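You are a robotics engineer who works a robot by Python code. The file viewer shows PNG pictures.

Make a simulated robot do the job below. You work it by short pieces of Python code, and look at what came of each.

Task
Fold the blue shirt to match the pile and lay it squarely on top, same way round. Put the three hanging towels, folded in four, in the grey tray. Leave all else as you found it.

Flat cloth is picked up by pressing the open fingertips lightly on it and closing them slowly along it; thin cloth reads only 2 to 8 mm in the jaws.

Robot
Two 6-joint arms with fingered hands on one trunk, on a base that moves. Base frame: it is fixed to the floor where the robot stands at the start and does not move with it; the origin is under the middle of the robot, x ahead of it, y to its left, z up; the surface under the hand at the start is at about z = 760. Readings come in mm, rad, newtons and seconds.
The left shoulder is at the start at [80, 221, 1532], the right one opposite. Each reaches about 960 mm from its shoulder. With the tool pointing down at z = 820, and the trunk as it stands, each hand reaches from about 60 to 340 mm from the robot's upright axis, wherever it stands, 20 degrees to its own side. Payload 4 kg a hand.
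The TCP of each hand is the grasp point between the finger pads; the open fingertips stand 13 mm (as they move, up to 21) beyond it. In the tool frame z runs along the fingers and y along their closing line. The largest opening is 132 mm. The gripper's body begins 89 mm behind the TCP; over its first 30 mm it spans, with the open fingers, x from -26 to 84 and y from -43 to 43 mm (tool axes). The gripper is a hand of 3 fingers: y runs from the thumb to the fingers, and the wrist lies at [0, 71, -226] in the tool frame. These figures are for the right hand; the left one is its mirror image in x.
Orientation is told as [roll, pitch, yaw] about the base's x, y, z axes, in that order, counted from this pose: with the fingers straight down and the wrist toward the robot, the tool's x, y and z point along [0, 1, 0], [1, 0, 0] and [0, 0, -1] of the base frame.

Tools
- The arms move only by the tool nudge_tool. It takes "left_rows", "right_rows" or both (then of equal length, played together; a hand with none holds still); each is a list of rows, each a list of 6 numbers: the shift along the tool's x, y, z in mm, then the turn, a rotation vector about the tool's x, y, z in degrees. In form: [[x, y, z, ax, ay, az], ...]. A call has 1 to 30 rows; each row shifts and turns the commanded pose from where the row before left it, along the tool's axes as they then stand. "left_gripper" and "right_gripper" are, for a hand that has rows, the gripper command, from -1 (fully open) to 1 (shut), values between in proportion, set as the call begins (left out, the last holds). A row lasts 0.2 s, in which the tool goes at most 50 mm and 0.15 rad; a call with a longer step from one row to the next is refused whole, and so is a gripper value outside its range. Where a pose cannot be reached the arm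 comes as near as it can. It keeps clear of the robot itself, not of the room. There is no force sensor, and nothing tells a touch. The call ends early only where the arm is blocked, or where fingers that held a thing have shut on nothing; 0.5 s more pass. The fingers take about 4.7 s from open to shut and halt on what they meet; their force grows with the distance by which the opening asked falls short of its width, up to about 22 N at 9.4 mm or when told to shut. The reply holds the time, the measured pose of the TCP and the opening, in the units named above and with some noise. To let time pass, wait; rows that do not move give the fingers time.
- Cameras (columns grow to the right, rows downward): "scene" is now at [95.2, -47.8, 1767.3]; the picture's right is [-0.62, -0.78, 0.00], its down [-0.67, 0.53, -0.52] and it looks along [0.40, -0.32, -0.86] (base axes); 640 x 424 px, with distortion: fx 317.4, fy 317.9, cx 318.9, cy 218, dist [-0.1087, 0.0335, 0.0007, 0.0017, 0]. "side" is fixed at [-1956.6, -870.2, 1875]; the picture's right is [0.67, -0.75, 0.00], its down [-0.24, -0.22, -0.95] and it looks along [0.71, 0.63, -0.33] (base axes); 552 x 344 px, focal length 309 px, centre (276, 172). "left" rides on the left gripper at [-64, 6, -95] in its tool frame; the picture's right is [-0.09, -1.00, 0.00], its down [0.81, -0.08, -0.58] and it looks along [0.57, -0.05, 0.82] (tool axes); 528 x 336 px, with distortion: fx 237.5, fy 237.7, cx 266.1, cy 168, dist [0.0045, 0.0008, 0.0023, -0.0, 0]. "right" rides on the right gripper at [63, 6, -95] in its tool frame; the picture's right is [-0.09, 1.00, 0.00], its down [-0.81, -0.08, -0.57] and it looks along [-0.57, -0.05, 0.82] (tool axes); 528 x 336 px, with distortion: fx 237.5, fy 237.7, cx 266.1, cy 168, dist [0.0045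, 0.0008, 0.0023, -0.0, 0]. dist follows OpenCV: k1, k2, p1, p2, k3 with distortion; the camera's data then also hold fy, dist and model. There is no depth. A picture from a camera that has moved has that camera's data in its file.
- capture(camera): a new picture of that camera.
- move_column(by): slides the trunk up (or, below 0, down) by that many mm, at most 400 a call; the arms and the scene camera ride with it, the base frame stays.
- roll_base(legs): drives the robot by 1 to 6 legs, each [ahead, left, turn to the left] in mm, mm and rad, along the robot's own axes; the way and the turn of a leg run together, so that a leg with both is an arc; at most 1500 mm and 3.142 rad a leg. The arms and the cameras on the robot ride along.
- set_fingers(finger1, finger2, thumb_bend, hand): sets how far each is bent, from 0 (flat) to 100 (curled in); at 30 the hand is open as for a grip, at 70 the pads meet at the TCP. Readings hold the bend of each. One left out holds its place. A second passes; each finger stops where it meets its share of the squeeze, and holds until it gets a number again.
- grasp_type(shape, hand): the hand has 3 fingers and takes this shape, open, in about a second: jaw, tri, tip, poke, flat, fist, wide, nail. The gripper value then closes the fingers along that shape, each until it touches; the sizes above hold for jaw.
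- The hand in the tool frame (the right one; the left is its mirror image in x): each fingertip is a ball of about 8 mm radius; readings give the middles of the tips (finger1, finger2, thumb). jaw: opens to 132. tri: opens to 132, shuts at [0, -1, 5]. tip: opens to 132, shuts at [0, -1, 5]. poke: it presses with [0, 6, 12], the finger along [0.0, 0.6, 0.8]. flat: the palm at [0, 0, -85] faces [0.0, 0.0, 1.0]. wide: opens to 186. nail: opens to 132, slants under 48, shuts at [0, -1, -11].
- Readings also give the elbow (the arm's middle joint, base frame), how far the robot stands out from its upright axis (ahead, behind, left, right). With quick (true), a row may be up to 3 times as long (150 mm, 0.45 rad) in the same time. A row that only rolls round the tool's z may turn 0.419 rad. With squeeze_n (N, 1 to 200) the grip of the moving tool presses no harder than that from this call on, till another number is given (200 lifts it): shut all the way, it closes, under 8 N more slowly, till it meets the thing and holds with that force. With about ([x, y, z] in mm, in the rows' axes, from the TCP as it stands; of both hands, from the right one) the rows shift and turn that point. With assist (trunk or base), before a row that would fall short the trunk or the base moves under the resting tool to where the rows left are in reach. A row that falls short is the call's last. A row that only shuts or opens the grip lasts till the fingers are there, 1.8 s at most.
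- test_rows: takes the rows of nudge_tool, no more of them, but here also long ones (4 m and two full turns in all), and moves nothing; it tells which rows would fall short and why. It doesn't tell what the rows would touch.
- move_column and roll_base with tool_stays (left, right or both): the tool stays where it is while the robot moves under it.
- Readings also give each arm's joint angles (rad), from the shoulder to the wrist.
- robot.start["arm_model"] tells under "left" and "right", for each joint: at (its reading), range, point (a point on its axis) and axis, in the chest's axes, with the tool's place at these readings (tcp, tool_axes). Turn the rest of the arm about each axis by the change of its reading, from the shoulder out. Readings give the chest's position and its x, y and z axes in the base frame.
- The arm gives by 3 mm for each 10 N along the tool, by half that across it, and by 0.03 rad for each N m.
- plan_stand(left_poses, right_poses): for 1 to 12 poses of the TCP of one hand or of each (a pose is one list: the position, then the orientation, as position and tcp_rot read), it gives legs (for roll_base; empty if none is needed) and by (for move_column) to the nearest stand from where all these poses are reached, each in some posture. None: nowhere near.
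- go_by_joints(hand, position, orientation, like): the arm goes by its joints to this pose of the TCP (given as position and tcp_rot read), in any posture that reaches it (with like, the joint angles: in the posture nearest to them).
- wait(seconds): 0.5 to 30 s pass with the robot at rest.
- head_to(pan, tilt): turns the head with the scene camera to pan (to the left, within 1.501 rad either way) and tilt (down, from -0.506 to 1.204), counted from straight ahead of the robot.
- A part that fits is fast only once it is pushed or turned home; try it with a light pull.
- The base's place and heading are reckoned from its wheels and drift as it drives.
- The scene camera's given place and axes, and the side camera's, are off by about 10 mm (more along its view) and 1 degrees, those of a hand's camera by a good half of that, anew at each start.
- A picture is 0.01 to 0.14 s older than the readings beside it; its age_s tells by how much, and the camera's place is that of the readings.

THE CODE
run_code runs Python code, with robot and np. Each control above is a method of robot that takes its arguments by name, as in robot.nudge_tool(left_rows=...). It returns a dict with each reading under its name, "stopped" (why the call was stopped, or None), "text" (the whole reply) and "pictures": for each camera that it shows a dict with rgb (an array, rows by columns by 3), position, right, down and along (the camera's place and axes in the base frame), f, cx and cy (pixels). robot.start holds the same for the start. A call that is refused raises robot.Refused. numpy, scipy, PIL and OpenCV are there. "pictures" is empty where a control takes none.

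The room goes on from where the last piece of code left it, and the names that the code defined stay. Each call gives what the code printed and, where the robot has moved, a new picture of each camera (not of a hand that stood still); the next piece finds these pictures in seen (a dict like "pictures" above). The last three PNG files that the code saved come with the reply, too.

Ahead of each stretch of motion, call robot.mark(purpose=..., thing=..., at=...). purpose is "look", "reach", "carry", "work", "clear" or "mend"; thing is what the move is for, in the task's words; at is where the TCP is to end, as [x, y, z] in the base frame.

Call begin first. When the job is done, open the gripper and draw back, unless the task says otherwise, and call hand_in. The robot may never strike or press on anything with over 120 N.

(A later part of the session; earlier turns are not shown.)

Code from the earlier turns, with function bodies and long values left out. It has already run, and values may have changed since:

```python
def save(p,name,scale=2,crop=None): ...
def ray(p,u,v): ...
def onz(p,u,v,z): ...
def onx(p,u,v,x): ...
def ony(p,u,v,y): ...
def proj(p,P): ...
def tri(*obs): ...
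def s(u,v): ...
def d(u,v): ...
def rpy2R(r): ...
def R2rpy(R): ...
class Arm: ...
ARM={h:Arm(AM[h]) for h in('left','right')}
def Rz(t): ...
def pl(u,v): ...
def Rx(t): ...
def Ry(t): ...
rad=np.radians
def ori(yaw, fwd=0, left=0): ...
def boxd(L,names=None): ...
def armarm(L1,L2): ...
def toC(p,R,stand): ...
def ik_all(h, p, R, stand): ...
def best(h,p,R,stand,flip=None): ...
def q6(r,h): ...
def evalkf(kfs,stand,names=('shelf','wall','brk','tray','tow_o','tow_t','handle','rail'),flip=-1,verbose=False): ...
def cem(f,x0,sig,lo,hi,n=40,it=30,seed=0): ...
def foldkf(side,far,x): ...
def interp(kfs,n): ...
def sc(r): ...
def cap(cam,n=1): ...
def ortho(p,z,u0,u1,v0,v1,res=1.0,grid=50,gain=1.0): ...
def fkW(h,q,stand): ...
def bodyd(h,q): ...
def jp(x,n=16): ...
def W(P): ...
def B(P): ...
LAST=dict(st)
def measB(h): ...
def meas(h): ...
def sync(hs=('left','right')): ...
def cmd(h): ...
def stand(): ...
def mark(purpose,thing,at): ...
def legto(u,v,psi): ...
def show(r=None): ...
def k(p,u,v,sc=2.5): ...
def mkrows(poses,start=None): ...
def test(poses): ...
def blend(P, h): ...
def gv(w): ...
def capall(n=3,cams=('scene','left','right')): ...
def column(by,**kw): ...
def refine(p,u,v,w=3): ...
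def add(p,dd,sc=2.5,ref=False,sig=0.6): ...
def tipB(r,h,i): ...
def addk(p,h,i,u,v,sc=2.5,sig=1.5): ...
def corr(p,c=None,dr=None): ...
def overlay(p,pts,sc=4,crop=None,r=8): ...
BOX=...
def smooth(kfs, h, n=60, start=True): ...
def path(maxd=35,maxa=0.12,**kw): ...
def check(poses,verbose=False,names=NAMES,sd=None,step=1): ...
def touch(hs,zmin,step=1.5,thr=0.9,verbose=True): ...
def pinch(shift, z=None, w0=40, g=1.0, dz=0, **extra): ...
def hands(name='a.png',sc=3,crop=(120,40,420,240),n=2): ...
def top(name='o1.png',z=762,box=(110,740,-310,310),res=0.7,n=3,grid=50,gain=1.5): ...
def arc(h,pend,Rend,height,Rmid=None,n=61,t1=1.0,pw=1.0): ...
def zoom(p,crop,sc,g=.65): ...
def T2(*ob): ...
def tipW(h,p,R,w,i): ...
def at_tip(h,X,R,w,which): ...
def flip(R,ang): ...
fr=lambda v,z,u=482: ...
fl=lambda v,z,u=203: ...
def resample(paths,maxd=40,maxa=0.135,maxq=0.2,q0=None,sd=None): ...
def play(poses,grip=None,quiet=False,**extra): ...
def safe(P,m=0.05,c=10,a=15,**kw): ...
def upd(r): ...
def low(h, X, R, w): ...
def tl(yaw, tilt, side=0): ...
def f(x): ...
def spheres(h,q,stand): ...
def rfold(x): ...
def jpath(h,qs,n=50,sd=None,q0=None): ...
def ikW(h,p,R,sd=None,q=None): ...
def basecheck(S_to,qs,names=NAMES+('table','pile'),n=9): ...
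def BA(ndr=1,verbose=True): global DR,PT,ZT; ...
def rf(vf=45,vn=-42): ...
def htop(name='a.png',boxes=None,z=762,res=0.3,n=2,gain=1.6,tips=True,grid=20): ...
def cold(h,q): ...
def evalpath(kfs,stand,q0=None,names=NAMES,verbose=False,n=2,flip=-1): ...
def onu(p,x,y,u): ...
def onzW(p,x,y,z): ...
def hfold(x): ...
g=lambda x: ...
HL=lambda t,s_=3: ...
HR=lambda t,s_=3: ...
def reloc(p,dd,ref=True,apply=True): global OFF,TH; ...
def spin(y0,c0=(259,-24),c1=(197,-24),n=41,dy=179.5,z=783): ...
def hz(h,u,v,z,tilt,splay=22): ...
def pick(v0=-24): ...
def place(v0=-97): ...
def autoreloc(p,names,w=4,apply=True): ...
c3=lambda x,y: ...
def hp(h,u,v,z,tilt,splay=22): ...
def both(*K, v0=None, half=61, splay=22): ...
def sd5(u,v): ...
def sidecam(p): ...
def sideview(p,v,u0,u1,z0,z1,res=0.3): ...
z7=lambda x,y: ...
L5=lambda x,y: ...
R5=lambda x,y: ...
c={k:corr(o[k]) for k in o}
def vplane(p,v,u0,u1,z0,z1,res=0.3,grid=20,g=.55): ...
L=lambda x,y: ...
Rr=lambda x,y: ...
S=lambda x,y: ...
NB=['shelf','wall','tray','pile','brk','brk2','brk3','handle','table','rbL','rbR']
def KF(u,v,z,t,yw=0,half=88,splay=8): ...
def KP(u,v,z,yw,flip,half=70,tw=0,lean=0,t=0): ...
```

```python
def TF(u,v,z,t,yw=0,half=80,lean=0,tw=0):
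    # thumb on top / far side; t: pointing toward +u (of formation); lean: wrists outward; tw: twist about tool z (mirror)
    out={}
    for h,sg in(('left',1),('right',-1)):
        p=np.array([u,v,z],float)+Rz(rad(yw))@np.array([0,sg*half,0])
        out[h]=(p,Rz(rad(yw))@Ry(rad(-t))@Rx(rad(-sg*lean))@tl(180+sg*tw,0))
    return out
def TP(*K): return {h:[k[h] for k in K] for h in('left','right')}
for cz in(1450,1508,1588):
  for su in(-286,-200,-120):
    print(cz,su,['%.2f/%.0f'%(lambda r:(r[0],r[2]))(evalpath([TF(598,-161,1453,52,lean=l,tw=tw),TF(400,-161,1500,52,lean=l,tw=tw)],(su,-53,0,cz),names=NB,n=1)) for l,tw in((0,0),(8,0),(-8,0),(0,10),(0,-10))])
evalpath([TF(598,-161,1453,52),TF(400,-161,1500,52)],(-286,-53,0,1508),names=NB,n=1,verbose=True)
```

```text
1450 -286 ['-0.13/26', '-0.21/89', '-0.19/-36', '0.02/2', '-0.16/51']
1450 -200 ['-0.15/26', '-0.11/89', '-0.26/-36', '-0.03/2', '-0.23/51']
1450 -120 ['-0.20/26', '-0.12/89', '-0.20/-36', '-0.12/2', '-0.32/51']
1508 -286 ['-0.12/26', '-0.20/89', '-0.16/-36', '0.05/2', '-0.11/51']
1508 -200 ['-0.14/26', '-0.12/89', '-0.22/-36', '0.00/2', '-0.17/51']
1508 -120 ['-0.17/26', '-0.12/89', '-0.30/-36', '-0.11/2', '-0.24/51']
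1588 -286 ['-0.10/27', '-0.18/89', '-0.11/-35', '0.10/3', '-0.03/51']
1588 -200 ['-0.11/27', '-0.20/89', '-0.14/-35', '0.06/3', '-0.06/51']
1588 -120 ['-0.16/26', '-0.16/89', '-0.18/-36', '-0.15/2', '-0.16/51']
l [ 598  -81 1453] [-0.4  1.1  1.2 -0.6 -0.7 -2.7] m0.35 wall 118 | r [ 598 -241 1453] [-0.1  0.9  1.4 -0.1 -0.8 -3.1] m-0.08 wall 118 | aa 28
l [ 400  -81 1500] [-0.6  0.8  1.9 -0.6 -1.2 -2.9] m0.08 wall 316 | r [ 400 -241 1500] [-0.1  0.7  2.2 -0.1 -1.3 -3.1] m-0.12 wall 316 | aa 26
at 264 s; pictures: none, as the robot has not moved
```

```python
def FT(u,v,z,t,yw=0,half=80,sl=15,sr=None):
    sr=sl if sr is None else sr;out={}
    for h,sg,s in(('left',1,sl),('right',-1,sr)):
        out[h]=(np.array([u,v,z],float)+Rz(rad(yw))@np.array([0,sg*half,0]),Rz(rad(yw))@tl(-sg*s,t))
    return out
def laykf(uc,vc,yw,half=80,sl=15,tend=48):
    d=np.array([np.cos(rad(yw)),np.sin(rad(yw))]);C=np.array([uc,vc])
    return [FT(*(C+d*95),965,66,yw,half,sl),FT(*(C+d*20),860,58,yw,half,sl),FT(*(C-d*80),788,tend,yw,half,sl)]
def railkf(vc,t=70,half=80,sl=15): return [FT(598,vc,1452,t,0,half,sl),FT(500,vc,1478,t+14,0,half,sl),FT(400,vc,1470,t+22,0,half,sl)]
def shirtkf(sl=12,sr=36,half=54,vc=-98):
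    return [FT(482,vc,1128,80,0,half,sl,sr),FT(560,vc,1300,78,0,half,sl,sr),FT(675,vc,1325,72,0,half,sl,sr),FT(590,vc,1215,66,0,half,sl,sr),FT(505,vc,1148,72,0,half,sl,sr)]
NS=['shelf','wall','tray','brk','brk2','brk3','handle','table','rbL','rbR','rail','tow_o','tow_w']
BOX['tow_o']=([583,9,1275],[622,250,1467]);BOX['tow_w']=([583,-575,1272],[622,-324,1467]);BOX['tow_t']=([583,-285,1275],[622,-27,1467])
for su in(-290,-260,-230,-200):
  for sv in(-53,-100):
    S_=(su,sv,0,1588)
    a=evalpath(railkf(-161),S_,names=NB,n=1);b=evalpath(shirtkf(),S_,names=NS,n=1)
    cc=[evalpath(laykf(285,115,-45),(su,sv,0,cz),names=NB,n=1) for cz in(1588,1520,1450)]
    print(S_,'rail %.2f %.0f %.0f'%a[:3],'shirt %.2f %.0f %.0f'%b[:3],'lay',['%.2f %.0f %.0f'%x[:3] for x in cc])
```

```text
(-290, -53, 0, 1588) rail 0.27 124 42 shirt -9.00 -999 -999 lay ['-9.00 -999 -999', '-9.00 -999 -999', '0.35 10 -6']
(-290, -100, 0, 1588) rail 0.28 124 42 shirt -9.00 -999 -999 lay ['-9.00 -999 -999', '-9.00 -999 -999', '-9.00 -999 -999']
(-260, -53, 0, 1588) rail 0.21 124 42 shirt 0.13 -8 24 lay ['-9.00 -999 -999', '-9.00 -999 -999', '0.38 10 -14']
(-260, -100, 0, 1588) rail 0.22 124 42 shirt 0.08 -8 24 lay ['-9.00 -999 -999', '-9.00 -999 -999', '-0.13 10 -28']
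(-230, -53, 0, 1588) rail 0.13 124 42 shirt 0.51 -8 24 lay ['-9.00 -999 -999', '-9.00 -999 -999', '0.34 10 -22']
(-230, -100, 0, 1588) rail 0.14 124 42 shirt 0.49 -8 24 lay ['-9.00 -999 -999', '-9.00 -999 -999', '0.21 10 -37']
(-200, -53, 0, 1588) rail 0.06 124 42 shirt 0.46 -8 24 lay ['-9.00 -999 -999', '-0.01 10 7', '0.30 10 -29']
(-200, -100, 0, 1588) rail 0.07 124 42 shirt 0.49 -8 24 lay ['-9.00 -999 -999', '-9.00 -999 -999', '0.31 10 -46']
at 264 s; pictures: none, as the robot has not moved
```

```python
import time
def TF(u,v,z,t,yw=0,half=66,lean=0,tl_=0,tr_=0):
    out={}
    for h,sg,tw in(('left',1,tl_),('right',-1,tr_)):
        p=np.array([u,v,z],float)+Rz(rad(yw))@np.array([0,sg*half,0])
        out[h]=(p,Rz(rad(yw))@Ry(rad(-t))@Rx(rad(-sg*lean))@tl(180+tw,0))
    return out
NT=['shelf','wall','tray','pile','brk','brk2','brk3','handle','rbL','rbR','rail','tow_o']
def traykf(vT,tw=10,lean=4): return [TF(440,vT,1295,28,0,66,lean,tw,tw),TF(660,vT,1235,28,0,66,lean,tw,tw),TF(570,vT,1114,26,0,66,lean,tw,tw)]
def pickkf(uc,vc,ph,lean=2): return [TF(uc,vc,775,0,ph,66,lean),TF(uc,vc,910,5,ph,66,lean)]
def midkf(uc,vc,ph,vT): return [TF((uc+380)/2,(vc+vT)/2,1130,18,ph*.6,66,4,5,5)]
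def f2(x,verbose=False):
    su,sv,ps,cz,uc,vc,ph,sl,sr=x;S_=(su,sv,ps,cz)
    a=evalpath(laykf2(uc,vc,ph-90,sl,sr),S_,names=NB,n=1,verbose=verbose)
    a=(a[0],a[1]+20,a[2],0)
    b=evalpath(pickkf(uc,vc,ph)+midkf(uc,vc,ph,-406)+traykf(-380),S_,names=NT,n=1,verbose=verbose)
    b=(b[0],b[1]+15,b[2]+15,b[3]-.3)
    if verbose: print(a,b)
    return min(sc(a),sc(b))+.1*(sc(a)+sc(b))
def laykf2(uc,vc,yw,sl,sr,half=82,tend=48):
    d=np.array([np.cos(rad(yw)),np.sin(rad(yw))]);C=np.array([uc,vc])
    return [FT(*(C+d*95),965,64,yw,half,sl,sr),FT(*(C-d*80),788,tend,yw,half,sl,sr)]
t0=time.time();print(f2([-130,-150,-25,1500,285,-60,60,15,15],True),time.time()-t0)
```

```text
l [408 -36 965] [ 0.7 -0.3  2.   0.4 -1.5 -1. ] m0.29 shelf 77 | r [ 326 -179  965] [-1.1  0.   1.6 -0.3 -1.4  0.9] m0.58 shelf 152 | aa 44
l [257  51 788] [ 1.1 -0.4  1.7  0.1 -1.2 -1.5] m0.20 table 10 | r [175 -91 788] [-1.4  0.1  1.2 -0.1 -1.2  1.3] m0.44 table 10 | aa 1
l [228 -27 775] [-0.2 -0.4  1.7 -0.7 -1.3 -1.3] m0.37 shelf 229 | r [342 -93 775] [-0.9  0.7  0.2  0.9 -0.5  1.8] m-0.09 shelf 113 | aa 40
l [228 -27 910] [-0.3 -0.5  2.1 -0.8 -1.7 -1.4] m0.32 shelf 212 | r [342 -93 910] [-0.9  0.3  1.3  0.5 -1.   2.4] m0.63 shelf 74 | aa 24
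l [ 294 -180 1130] [-0.6 -0.   2.3 -1.2 -2.  -2.1] m-0.02 pile 146 | r [ 371 -286 1130] [-0.4  0.3  2.   0.6 -1.4  2.6] m0.41 tray 85 | aa 38
l [ 440 -314 1295] [-0.5  0.5  2.1 -0.9 -1.7 -2.6] m0.35 tray 158 | r [ 440 -446 1295] [-0.2  0.5  2.   0.4 -1.4  2.9] m0.09 tray 158 | aa 32
l [ 660 -314 1235] [-0.2  0.7  1.5 -0.7 -1.2 -2.4] m0.60 rail 36 | r [ 660 -446 1235] [-0.3  0.9  1.   0.4 -0.8  2.7] m0.29 rail 37 | aa 34
l [ 570 -314 1114] [-0.3  0.4  1.6 -0.8 -1.2 -2.2] m0.77 tray -41 | r [ 570 -446 1114] [-0.3  0.6  1.3  0.4 -0.8  2.7] m0.32 tray -41 | aa 37
(np.float64(0.2001254909966529), np.float64(30.09782119600061), np.float64(0.541599623397488), 0) (np.float64(-0.08846577620375345), np.float64(-26.237141896309595), np.float64(38.605250421272046), np.float64(0.7199774009205158))
-59.16751932423063 0.04295086860656738
at 264 s; pictures: none, as the robot has not moved
```

```python
BOX['trF']=([484,-566,1090],[496,-248,1150]);BOX['trB']=([696,-566,1090],[706,-248,1152]);BOX['trL']=([484,-260,1090],[706,-248,1150]);BOX['trR']=([484,-566,1090],[706,-554,1150])
TRW=['trF','trB','trL','trR']
NT=['shelf','wall','pile','brk','brk2','brk3','handle','rbL','rbR','rail','tow_o']+TRW
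t0=time.time()
x,bf=cem(f2,[-150,-150,-20,1480,285,-60,60,15,20],[40,60,12,40,15,50,10,8,8],[-300,-400,-60,1350,270,-140,30,0,0],[-60,50,40,1588,330,140,90,40,40],n=40,it=25)
print(x.round(1),bf,time.time()-t0);f2(x,True);X2=x
```

```text
[ -92.5  -79.9   -6.7 1588.   307.5 -130.7   31.2   22.4   40. ] 31.052397116748395 31.12784242630005
l [ 427 -169  965] [-0.2  0.1  1.3  0.4 -1.2 -1.2] m0.78 pile 14 | r [ 287 -254  965] [-0.7 -0.4  1.8 -0.4 -1.1  1. ] m0.70 table 175 | aa 105
l [336 -20 788] [ 0.   0.   0.9  0.2 -0.9 -1.4] m0.61 table 10 | r [ 196 -105  788] [-1.2 -0.1  1.1 -0.2 -1.   1.5] m0.65 table 10 | aa 88
l [273 -74 775] [-0.8  0.   1.  -0.8 -1.  -1.3] m0.68 shelf 203 | r [ 342 -187  775] [-0.3  0.1  0.9  0.6 -0.4  2.3] m0.57 shelf 141 | aa 33
l [273 -74 910] [-0.8 -0.2  1.6 -0.8 -1.4 -1.5] m0.63 shelf 170 | r [ 342 -187  910] [-0.3 -0.1  1.6  0.4 -0.7  2.6] m0.38 shelf 99 | aa 34
l [ 323 -206 1130] [-1.   0.1  1.9 -1.  -1.7 -1.9] m0.32 pile 114 | r [ 365 -331 1130] [ 0.2 -0.2  2.2  0.7 -1.2  2.5] m0.39 trF 90 | aa 34
l [ 440 -314 1295] [-0.9  0.5  1.7 -1.  -1.5 -2.2] m0.54 trF 160 | r [ 440 -446 1295] [ 0.4  0.2  2.2  0.6 -1.4  2.7] m0.31 trF 159 | aa 37
l [ 660 -314 1235] [-0.6  0.9  0.9 -0.9 -1.  -2. ] m0.55 rail 36 | r [ 660 -446 1235] [ 0.2  0.6  1.4  0.6 -0.9  2.6] m0.43 rail 37 | aa 42
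l [ 570 -314 1114] [-0.7  0.6  1.  -1.  -1.  -1.8] m0.65 trF 2 | r [ 570 -446 1114] [ 0.2  0.3  1.5  0.7 -0.8  2.4] m0.60 trF 2 | aa 47
(np.float64(0.6149467259162849), np.float64(30.09786392510705), np.float64(87.51768732811266), 0) (np.float64(0.30722185124966916), np.float64(17.109711190142637), np.float64(47.55132713420619), np.float64(0.5266077944880787))
at 264 s; pictures: none, as the robot has not moved
```

```python
S2=(-100,-80,-7,1588)
NSh=['shelf','wall','brk','brk2','brk3','handle','table','rbL','rbR','rail']+TRW
def f3(x,verbose=False):
    su,sv,ps,uc,vc,ph,sl,sr=x;S_=(su,sv,ps,1588)
    a=evalpath(laykf2(uc,vc,ph-90,sl,sr),S_,names=NB,n=1,verbose=verbose);a=(a[0],a[1]+20,a[2],0)
    s_=evalpath(shirtkf(),S_,names=NSh,n=1,verbose=verbose);s_=(s_[0],s_[1]+30,s_[2]+30,0)
    b=evalpath(pickkf(uc,vc,ph)+[TF(340,-130,1100,18,ph*.6,66,4,5,5)]+traykf(-406)[:1],S2,names=NT,n=1,verbose=verbose)
    b=(b[0],b[1]+15,b[2]+15,0)
    if verbose: print(a,s_,b)
    v=[sc(a),sc(b),sc(s_)];return min(v)+.1*sum(v)
x,bf=cem(f3,[-170,-50,0,295,120,50,22,40],[30,50,12,15,15,10,8,8],[-300,-200,-30,275,100,25,0,0],[-60,100,40,330,150,90,45,45],n=40,it=22)
print(x.round(1),bf);f3(x,True);X3=x
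```

```text
[-201.8   25.9   -7.3  275.   100.    79.    43.5   42.9] -997.5359260285337
l [384 162 965] [ 0.3  0.   1.4  0.4 -1.3 -1.2] m0.75 shelf 159 | r [353   1 965] [-0.4  0.   1.4  0.1 -1.  -0.3] m0.93 shelf 126 | aa 145
l [212 196 788] [ 0.4 -0.1  1.1  0.2 -0.9 -1.3] m0.71 table 10 | r [181  35 788] [-0.8 -0.   1.  -0.  -0.8  0.1] m0.68 table 10 | aa 128
l [ 482  -44 1128] [-0.4  0.2  1.5 -0.3 -1.1  0.4] m0.94 shelf 11 | r [ 482 -152 1128] [ 0.   0.2  1.4  0.5 -1.2 -0.9] m0.81 shelf 6 | aa 31
l [ 560  -44 1300] [-0.4  0.5  1.6 -0.2 -1.5  0.2] m0.53 rail 106 | r [ 560 -152 1300] [ 0.   0.6  1.5  0.4 -1.5 -0.7] m0.47 rail 104 | aa 30
l [ 675  -44 1325] [-0.3  0.8  1.1 -0.1 -1.4  0.2] m0.59 rail 39 | r [ 675 -152 1325] [-0.   1.   0.8  0.4 -1.4 -0.7] m0.48 rail 20 | aa 28
l [ 590  -44 1215] [-0.3  0.6  1.3 -0.1 -1.5  0.2] m0.54 shelf 95 | r [ 590 -152 1215] [-0.   0.7  1.2  0.3 -1.5 -0.7] m0.52 trL 68 | aa 24
l [ 505  -44 1148] [-0.4  0.3  1.5 -0.2 -1.3  0.3] m0.72 shelf 24 | r [ 505 -152 1148] [-0.   0.4  1.4  0.4 -1.4 -0.8] m0.64 shelf 24 | aa 28
unreachable right [339.79  87.43 775.  ]
(np.float64(0.6797207224630308), np.float64(30.097816694123253), np.float64(128.18650867895389), 0) (np.float64(0.47017296866845193), np.float64(36.06196831134857), np.float64(54.39640350356807), 0) (-9, -984, -984, 0)
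at 264 s; pictures: none, as the robot has not moved
```

```python
for cz in(1480,1400):
  for uc,vc in((280,115),(280,135)):
    print(cz,uc,vc,[(ph,'%.2f %.0f %.0f'%evalpath(pickkf(uc,vc,ph),(*S2[:3],cz),names=NT,n=1)[:3]) for ph in(40,50,60,70,80)])
for S_ in((-200,25,-7,1588),(-200,-20,0,1588),(-180,-53,0,1588),(-200,-53,0,1588),(-180,0,0,1588)):
    print(S_,[(ph,'%.2f %.0f %.0f'%evalpath(laykf2(280,120,ph-90,25,40),S_,names=NB,n=1)[:3]) for ph in(50,60,70,80)],'shirt %.2f %.0f %.0f'%evalpath(shirtkf(),S_,names=NSh,n=1)[:3])
for t in(62,66,70):
    print(t,[(sl,'%.2f %.0f %.0f'%evalpath(railkf(-161,t,82,sl),(-285,-53,0,1588),names=NB,n=1)[:3]) for sl in(5,10,15,20,30)])
```

```text
1480 280 115 [(40, '-0.03 107 22'), (50, '0.01 91 27'), (60, '0.25 78 32'), (70, '0.36 70 31'), (80, '0.19 70 16')]
1480 280 135 [(40, '0.01 107 20'), (50, '-0.03 91 25'), (60, '0.22 79 30'), (70, '0.30 75 33'), (80, '0.08 71 18')]
1400 280 115 [(40, '-0.04 107 20'), (50, '-0.02 91 24'), (60, '0.15 78 28'), (70, '0.17 70 29'), (80, '0.02 68 14')]
1400 280 135 [(40, '-0.01 107 18'), (50, '-0.05 91 22'), (60, '0.14 79 27'), (70, '0.16 75 31'), (80, '0.09 70 16')]
(-200, 25, -7, 1588) [(50, '0.34 10 92'), (60, '0.50 10 92'), (70, '0.59 10 92'), (80, '0.53 10 92')] shirt 0.46 6 24
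(-200, -20, 0, 1588) [(50, '0.19 10 92'), (60, '0.42 10 92'), (70, '0.54 10 92'), (80, '0.61 10 92')] shirt 0.44 6 24
(-180, -53, 0, 1588) [(50, '-9.00 -999 -999'), (60, '0.30 10 92'), (70, '0.47 10 92'), (80, '0.56 10 92')] shirt 0.43 6 24
(-200, -53, 0, 1588) [(50, '-9.00 -999 -999'), (60, '0.23 10 92'), (70, '0.42 10 92'), (80, '0.51 10 92')] shirt 0.46 6 24
(-180, 0, 0, 1588) [(50, '0.39 10 92'), (60, '0.55 10 92'), (70, '0.65 10 92'), (80, '0.59 10 92')] shirt 0.40 6 24
62 [(5, '0.09 120 8'), (10, '0.09 119 25'), (15, '0.09 119 43'), (20, '0.08 118 61'), (30, '0.07 117 99')]
66 [(5, '0.18 122 9'), (10, '0.18 122 26'), (15, '0.17 121 44'), (20, '0.17 121 63'), (30, '0.16 119 102')]
70 [(5, '0.26 125 9'), (10, '0.26 124 27'), (15, '0.26 124 46'), (20, '0.25 123 65'), (30, '0.23 121 105')]
at 264 s; pictures: none, as the robot has not moved
```

```python
def railpose(vc,back=0,up=0,t=64,half=82,sl=10,rail=(602,1450.5)):
    d=np.array([np.sin(rad(t)),-np.cos(rad(t))]);n=np.array([np.cos(rad(t)),np.sin(rad(t))])
    q=np.array(rail)-d*(5+back)+n*up
    return FT(q[0],vc,q[1],t,0,half,sl)
pre=railpose(-161,back=42)
mark('reach','teal towel',pre['left'][0])
column(80)
P=path(maxd=40,**TP(FT(490,-130,1400,74,0,125,30),pre))
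safe(P,names=NB+['rail','tow_o','tow_t','tow_w'],verbose=True,step=3)
play(P,grip={'left':gv(44),'right':gv(44)})
o=capall(3,('scene','left','right'));c={k:corr(o[k]) for k in o}
im=np.hstack([o[h]['rgb'] for h in('left','right')]);save((255*(im/255.)**.7).astype(np.uint8),'a.png',1.8)
```

```text
left [ 472.1   95.3 1239.2] err [0. 0. 0.] rot 0.0 w 26.0 q [ 0.22  0.6   1.18  0.75 -1.52 -1.23]
right [ 455.7 -280.5 1280.2] err [0. 0. 0.] rot 0.0 w 27.1 q [ 0.3   0.68  1.27  0.62 -1.77 -1.21]
t 265.6 stand [-284.1  -53.2   -0.3 1587.5]
l [ 473   78 1271] [ 0.2  0.6  1.3  0.7 -1.5 -1. ] m0.46 tow_o 104 | r [ 459 -276 1302] [ 0.3  0.7  1.4  0.6 -1.8 -1.1] m0.22 tow_t 116 | aa 332
l [ 482   20 1366] [-0.   0.6  1.7  0.4 -1.7 -0.5] m0.30 tow_o 99 | r [ 478 -260 1372] [ 0.2  0.6  1.6  0.5 -1.8 -0.7] m0.18 tow_t 102 | aa 264
l [ 514  -42 1442] [-0.2  0.8  1.5  0.1 -1.9 -0.1] m0.13 tow_t 68 | r [ 517 -248 1438] [ 0.1  0.8  1.6  0.2 -1.9 -0.3] m0.08 tow_t 65 | aa 111
l [ 560  -79 1471] [-0.3  1.1  1.2 -0.1 -1.8  0.1] m0.16 tow_t 36 | r [ 560 -243 1471] [-0.   1.   1.4  0.1 -2.  -0.1] m0.05 tow_t 36 | aa 26
rows 9 margin 0.05 clear 36 armarm 26 jump 0.56
left [ 558.1  -79.5 1471.9] err [-1.6 -0.5  0.8] rot 0.2 w 43.6 q [-0.34  1.07  1.22 -0.07 -1.87  0.14]
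right [ 558.5 -242.8 1472.1] err [-1.2  0.2  1. ] rot 0.2 w 44.4 q [-0.01  0.99  1.41  0.07 -1.97 -0.13]
t 268.9 stand [-283.6  -53.9   -0.3 1587.5]
at 269 s; pictures: scene, right, left, side, a.png
```

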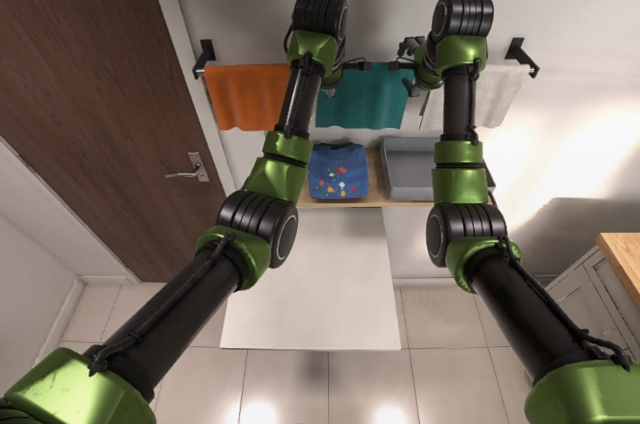

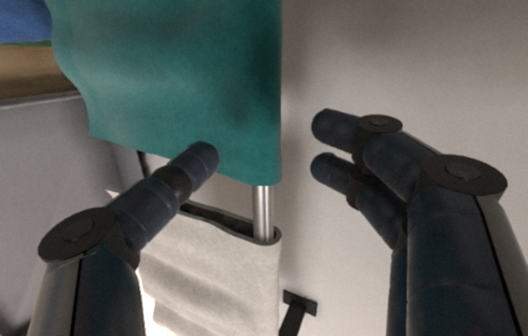

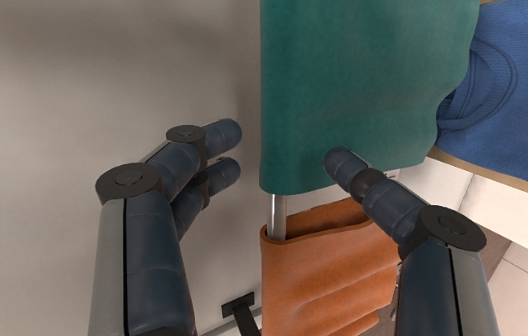

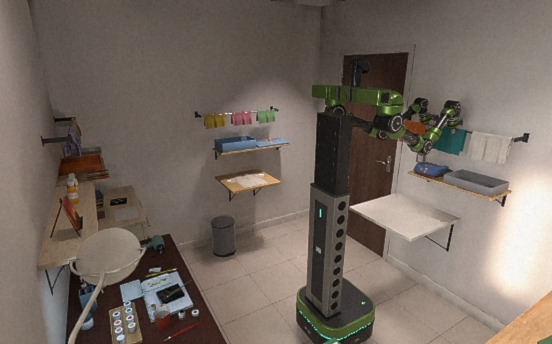

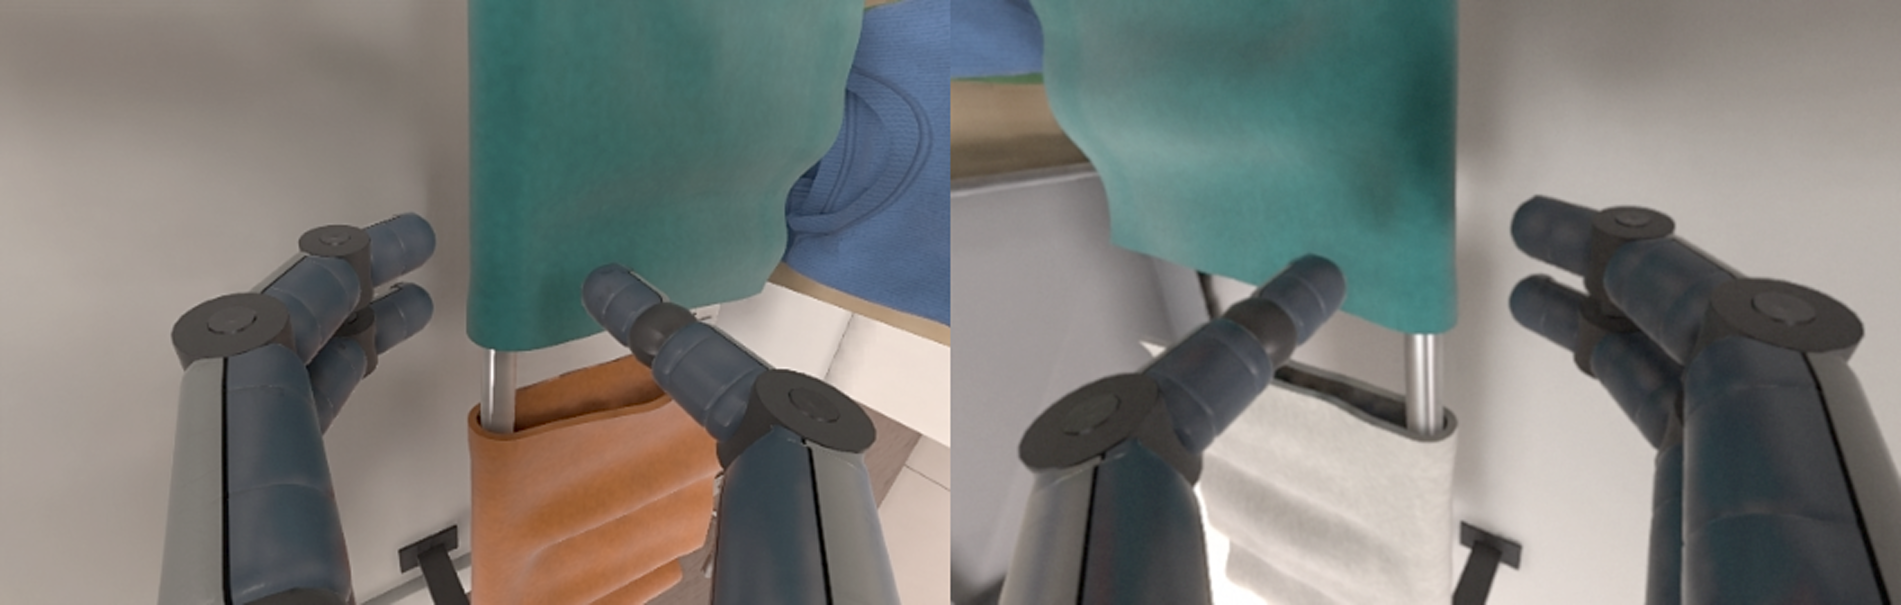

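```python
def railmeas(p,rows):
    out=[]
    for y,x0,x1 in rows:
        print(y,p['rgb'][y,x0:x1].mean(1).round().astype(int))
save(np.hstack([zoom(o['left'],(240,170,320,260),8,.7),zoom(o['right'],(220,170,300,260),8,.7)]),'a.png',1)
railmeas(c['left'],[(204,258,294)]);railmeas(c['right'],[(200,245,282)])
```

```text
204 [ 91  92  94  93  93  93  93  93  92  91  96  92  88  96 159 249 120  63  70  71  72  74  76  80  86  93  98  93  89 101 101 101 101 101 103 104]
200 [109 108 107 106 107 108 106  91  82  85  94 107 126 154 195 226 221 181 135 124 175 225 206 152 120 118 124 127 120 112 110 110 110 111 111 110 108]
at 269 s; pictures: a.png
```

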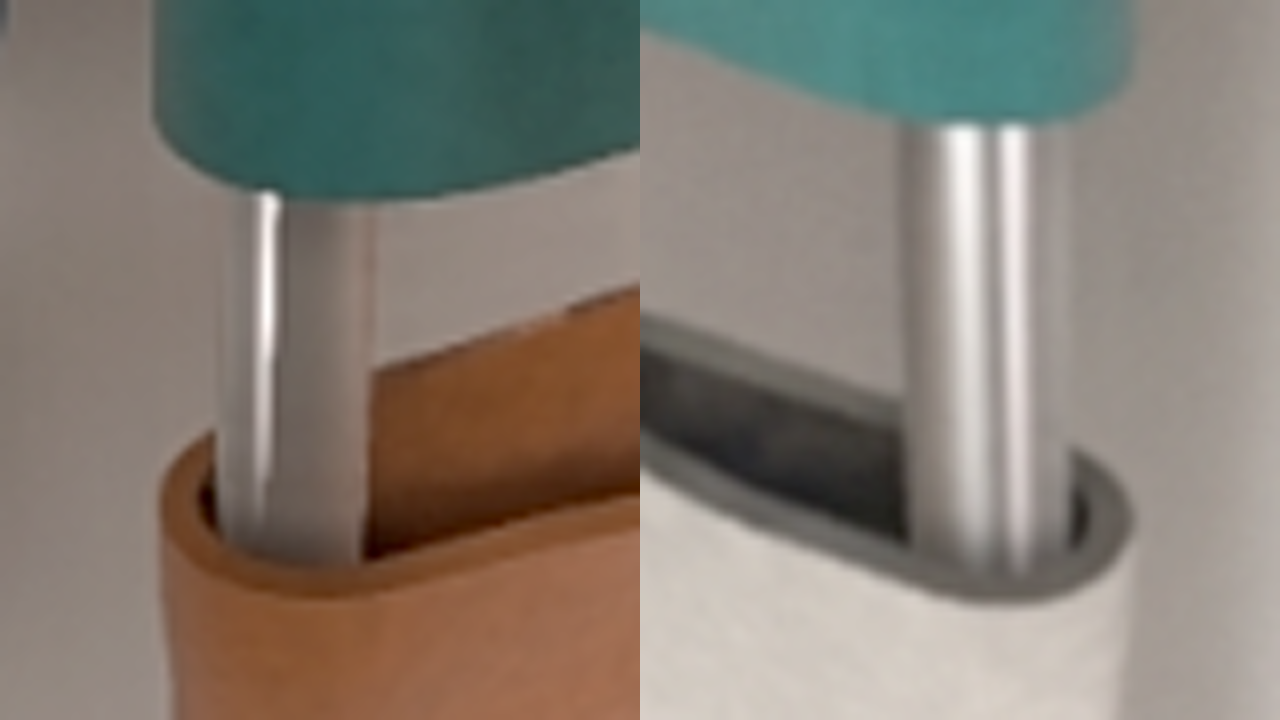

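```python
L=lambda x,y:(c['left'],240+(x+.5)/8-.5,170+(y+.5)/8-.5)
Rr=lambda x,y:(c['right'],220+(x-640+.5)/8-.5,170+(y+.5)/8-.5)
for nm,ob in dict(Lmid=L(295,300),Ltop=L(217,300),Lbot=L(374,300),Rmid=Rr(986,250),Rtop=Rr(1072,250),Rbot=Rr(900,250),Lclothtop=L(153,50),Rclothtop=Rr(1136,30)).items():
    print(nm,[onu(*ob,u).round(1) for u in(598,602,606)])
print('edges',onu(*L(330,198),590).round(0),onu(*Rr(990,122),590).round(0),'or',onu(*L(320,598),590).round(0),'wh',onu(*Rr(1000,602),590).round(0))
print(W(c['left']['position']),W(c['right']['position']))
```

```text
Lmid [array([ 598. ,  -19.3, 1451.3]), array([ 602. ,  -16. , 1449.1]), array([ 606. ,  -12.8, 1446.8])]
Ltop [array([ 598. ,  -22. , 1460.2]), array([ 602. ,  -18.9, 1458.2]), array([ 606. ,  -15.7, 1456.2])]
Lbot [array([ 598. ,  -16.3, 1441.9]), array([ 602. ,  -13. , 1439.4]), array([ 606. ,   -9.7, 1436.9])]
Rmid [array([ 598. , -297.9, 1450.6]), array([ 602. , -301. , 1448.5]), array([ 606. , -304. , 1446.5])]
Rtop [array([ 598. , -295.4, 1459.4]), array([ 602. , -298.4, 1457.6]), array([ 606. , -301.3, 1455.8])]
Rbot [array([ 598. , -300.6, 1441.3]), array([ 602. , -303.7, 1438.9]), array([ 606. , -306.9, 1436.6])]
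Lclothtop [array([ 598. ,  -51.4, 1466.7]), array([ 602. ,  -49.1, 1464.9]), array([ 606. ,  -46.8, 1463.1])]
Rclothtop [array([ 598. , -271.5, 1465.2]), array([ 602. , -273.7, 1463.6]), array([ 606., -276., 1462.])]
edges [ 590.  -36. 1452.] [ 590. -279. 1455.] or [ 590.   13. 1452.] wh [ 590. -332. 1456.]
[ 459.13 -131.96 1529.41] [ 465.55 -197.03 1518.76]
at 269 s; pictures: none, as the robot has not moved
```

```python
RAIL=(601,1449.5)
g=railpose(-159,back=-2,up=6,rail=RAIL)
mark('reach','teal towel',g['left'][0])
P=path(maxd=14,**TP(railpose(-159,back=22,up=6,rail=RAIL),g));safe(P,names=NB,m=0.03)
play(P)
pinch({'left':-6,'right':-6},w0=22,squeeze_n=8)
o=capall(2,('left','right'))
im=np.hstack([o[h]['rgb'][40:300,130:400] for h in('left','right')]);save((255*(im/255.)**.7).astype(np.uint8),'a.png',3)
```

```text
rows 4 margin 0.09 clear 118 armarm 26 jump 0.10
left [ 599.1  -77.6 1456.5] err [-1.8 -0.6  0.3] rot 0.1 w 43.6 q [-0.32  1.15  0.98 -0.06 -1.72  0.13]
right [ 599.1 -240.1 1457.7] err [-1.9  0.9  1.5] rot 0.2 w 44.4 q [-0.02  1.06  1.2   0.07 -1.83 -0.14]
t 270.3 stand [-283.3  -53.8   -0.3 1587.5]
left [ 597.1  -77.3 1452.8] err [-1.2 -0.8  2. ] rot 0.2 w 15.6 q [-0.32  1.14  1.   -0.06 -1.72  0.13]
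right [ 596.7 -240.9 1454.3] err [-1.6  0.5  3.5] rot 0.3 w 14.5 q [-0.01  1.04  1.21  0.07 -1.83 -0.14]
t 272.2 stand [-284.1  -53.9   -0.3 1587.6]
left [[-12.2, 17.8, 6.9], [11.5, 17.0, 6.2], [-0.6, -18.7, 5.1]] [63.0, 64.0, 64.0]
right [[11.7, 15.3, 7.0], [-12.6, 14.3, 6.5], [-0.8, -23.2, 5.4]] [65.0, 66.0, 63.0]
at 273 s; pictures: scene, right, left, side, a.png
```

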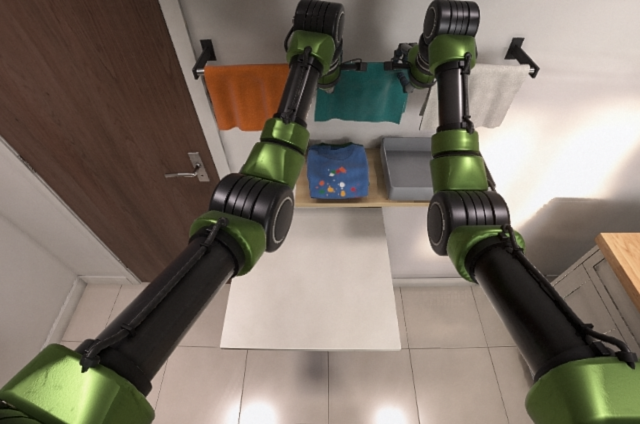

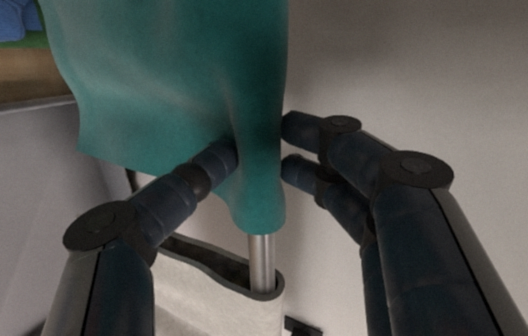

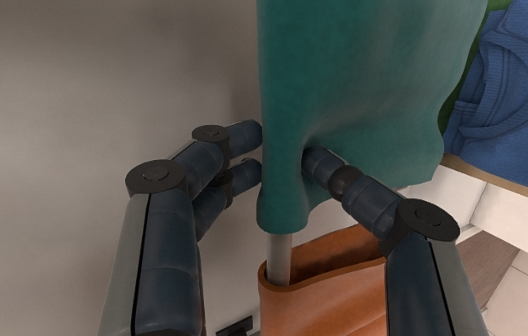

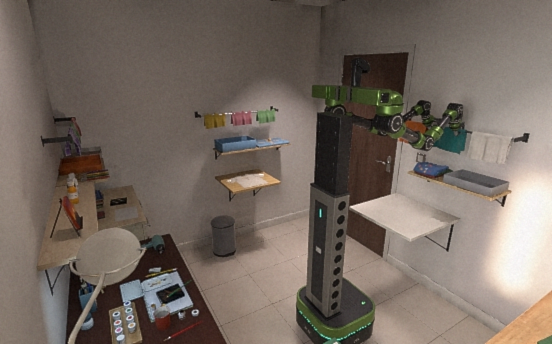

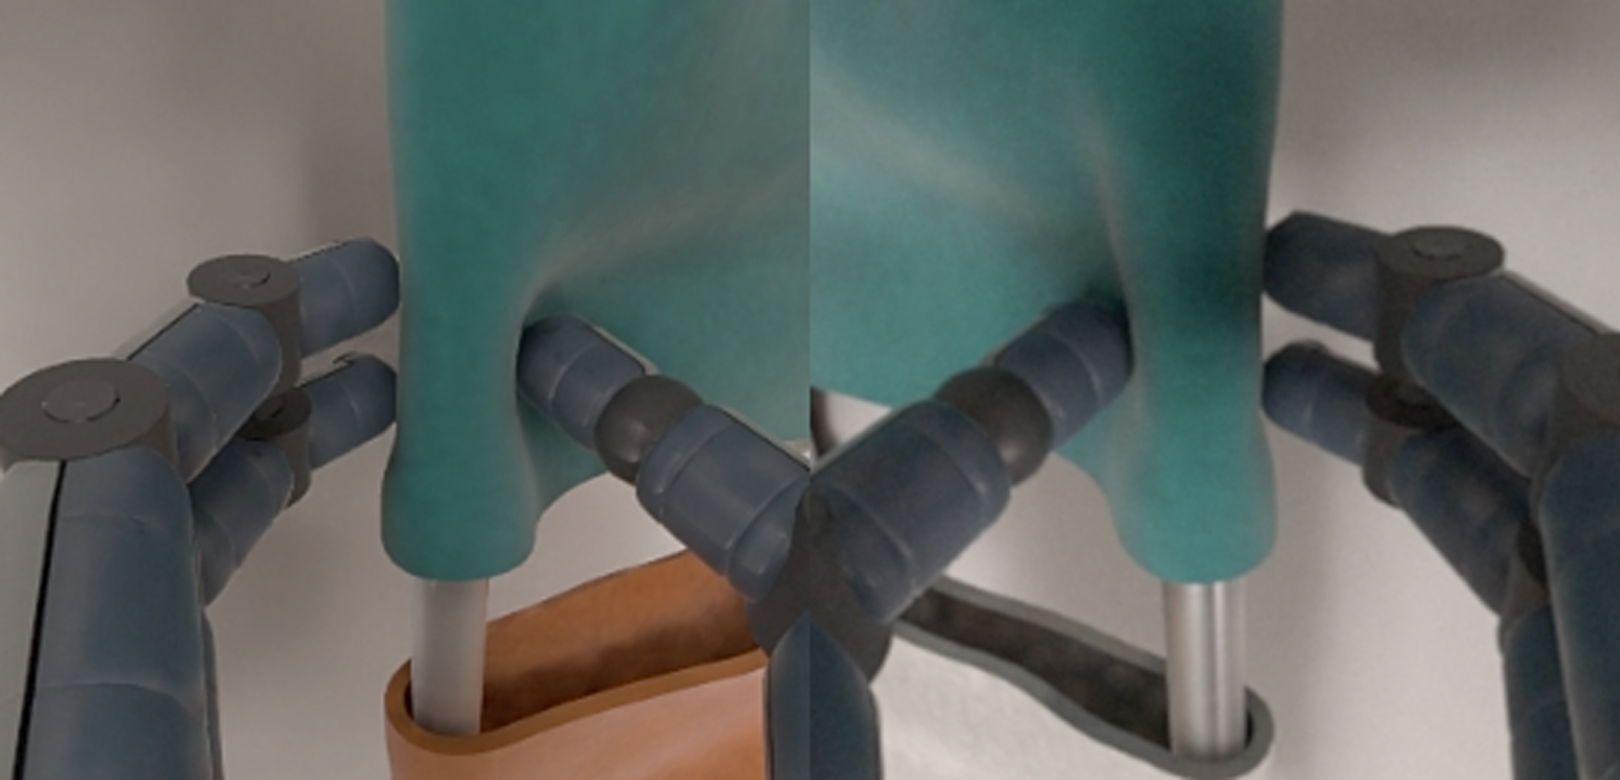

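```python
mark('carry','teal towel',(577,-77,1462))
def offrail(dist=22,step=2.2,t=64):
    d=np.array([np.sin(rad(t)),0,-np.cos(rad(t))]);n=int(round(dist/step))
    return play({h:[(cmd(h)[0]-d*step*(i+1),cmd(h)[1]) for i in range(n)] for h in('left','right')})
offrail()
print(LAST['left_fingertips'],LAST['right_fingertips'])
o=capall(2,('left','right'))
im=np.hstack([o[h]['rgb'][40:300,130:400] for h in('left','right')]);save((255*(im/255.)**.7).astype(np.uint8),'a.png',3)
```

```text
left [ 576.3  -76.  1461.2] err [-2.2  0.5  0.7] rot 0.2 w 7.9 q [-0.33  1.09  1.13 -0.07 -1.81  0.13]
right [ 576.4 -240.8 1462.2] err [-2.2  0.7  1.7] rot 0.2 w 11.9 q [-0.02  1.01  1.32  0.07 -1.91 -0.13]
t 276.2 stand [-283.3  -53.8   -0.3 1587.5]
[[-11.2, 7.8, 4.2], [11.2, 8.4, 4.1], [-0.1, -10.5, 2.0]] [[12.7, 5.8, 3.0], [-12.3, 6.8, 3.5], [-0.2, -13.4, 2.4]]
at 277 s; pictures: scene, right, left, side, a.png
```

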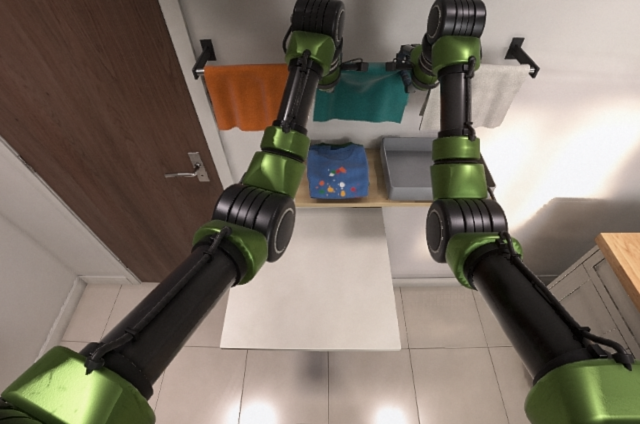

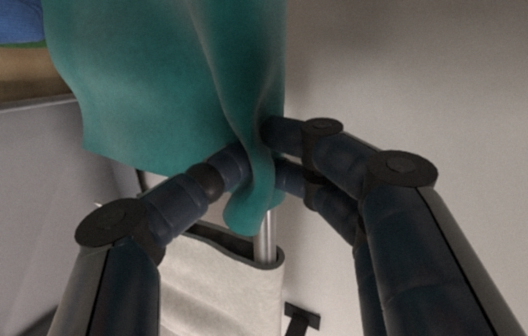

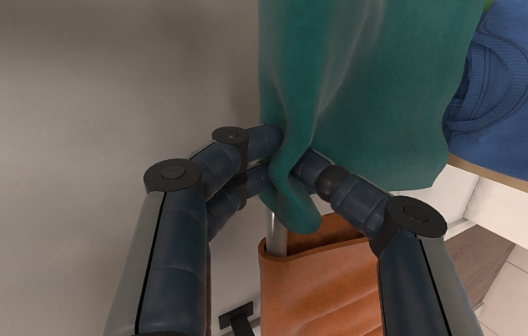

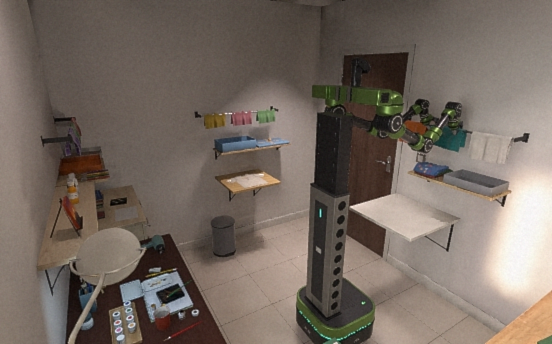

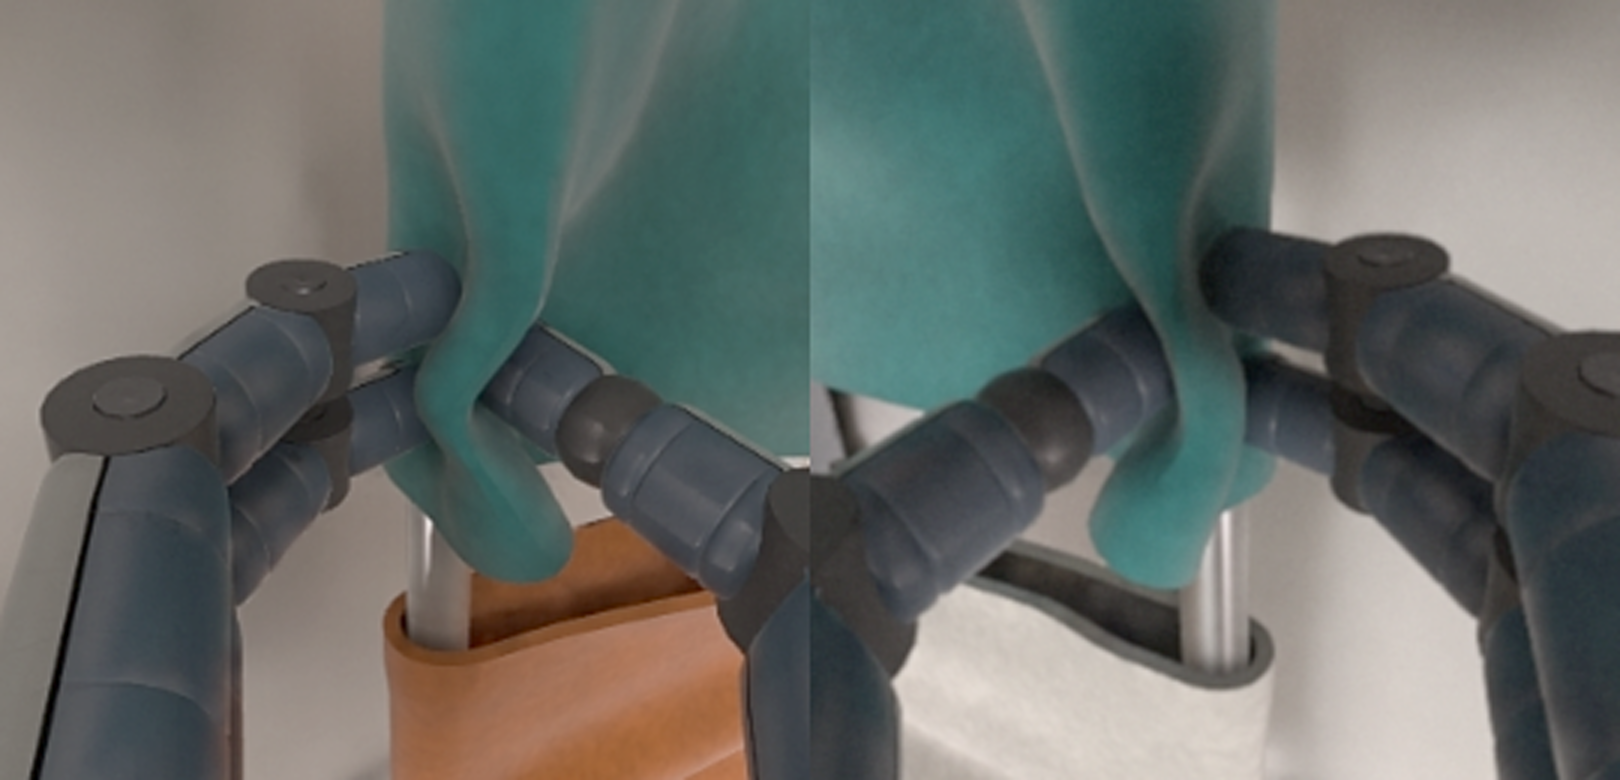

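```python
K=TP(FT(520,-159,1472,75,0,82,10),FT(400,-159,1450,86,0,82,10),FT(320,-110,1250,76,0,82,14))
mark('carry','teal towel',K['left'][-1][0])
P=path(maxd=30,**K);safe(P,names=NB+['rail','tow_o','tow_w'],m=0.03,verbose=True,step=3)
play(P,grip={'left':1,'right':1},squeeze_n=200)
print(LAST['left_fingertips'],LAST['right_fingertips'])
o=capall(2,('scene','left','right'))
save(o['scene'],'s.png',2)
```

```text
l [ 558  -77 1469] [-0.3  1.   1.3 -0.1 -1.8  0.1] m0.22 rail 54 | r [ 558 -241 1469] [-0.   0.9  1.5  0.1 -1.9 -0.1] m0.12 rail 54 | aa 27
l [ 470  -77 1467] [-0.4  0.7  1.8 -0.2 -1.8  0.2] m0.21 rail 137 | r [ 470 -241 1467] [ 0.   0.6  1.9  0.1 -1.9 -0.1] m0.13 rail 137 | aa 29
l [ 387  -76 1440] [-0.5  0.5  2.1 -0.2 -1.8  0.2] m0.23 tow_o 218 | r [ 387 -240 1440] [ 0.   0.4  2.2  0.1 -1.8 -0.1] m0.16 tow_w 218 | aa 32
l [ 349  -57 1362] [-0.5  0.3  2.1 -0.2 -1.7  0.2] m0.27 pile 215 | r [ 349 -221 1362] [-0.   0.2  2.3  0.1 -1.8 -0.1] m0.24 pile 218 | aa 38
l [ 326  -35 1278] [-0.4  0.1  2.1 -0.1 -1.6  0.2] m0.41 pile 183 | r [ 326 -199 1278] [-0.1  0.   2.2  0.1 -1.6 -0.1] m0.35 pile 184 | aa 43
l [ 320  -28 1250] [-0.4  0.   2.1 -0.1 -1.5  0.1] m0.46 pile 178 | r [ 320 -192 1250] [-0.1 -0.   2.2  0.1 -1.5 -0.1] m0.38 pile 178 | aa 44
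rows 14 margin 0.12 clear 54 armarm 27 jump 0.48
left [ 317.6  -26.7 1250.6] err [-2.4  1.3  0.6] rot 0.3 w 7.5 q [-0.41  0.04  2.12 -0.11 -1.54  0.14]
right [ 317.7 -191.1 1251. ] err [-2.3  0.9  1. ] rot 0.3 w 10.3 q [-0.11 -0.02  2.2   0.08 -1.54 -0.12]
t 280.5 stand [-287.3  -53.1   -0.3 1587.5]
[[-11.2, 7.8, 4.2], [11.9, 6.7, 4.3], [-0.2, -8.8, 1.0]] [[11.9, 5.3, 3.3], [-12.3, 5.5, 3.5], [0.0, -10.9, 0.9]]
at 281 s; pictures: scene, right, left, side, s.png
```

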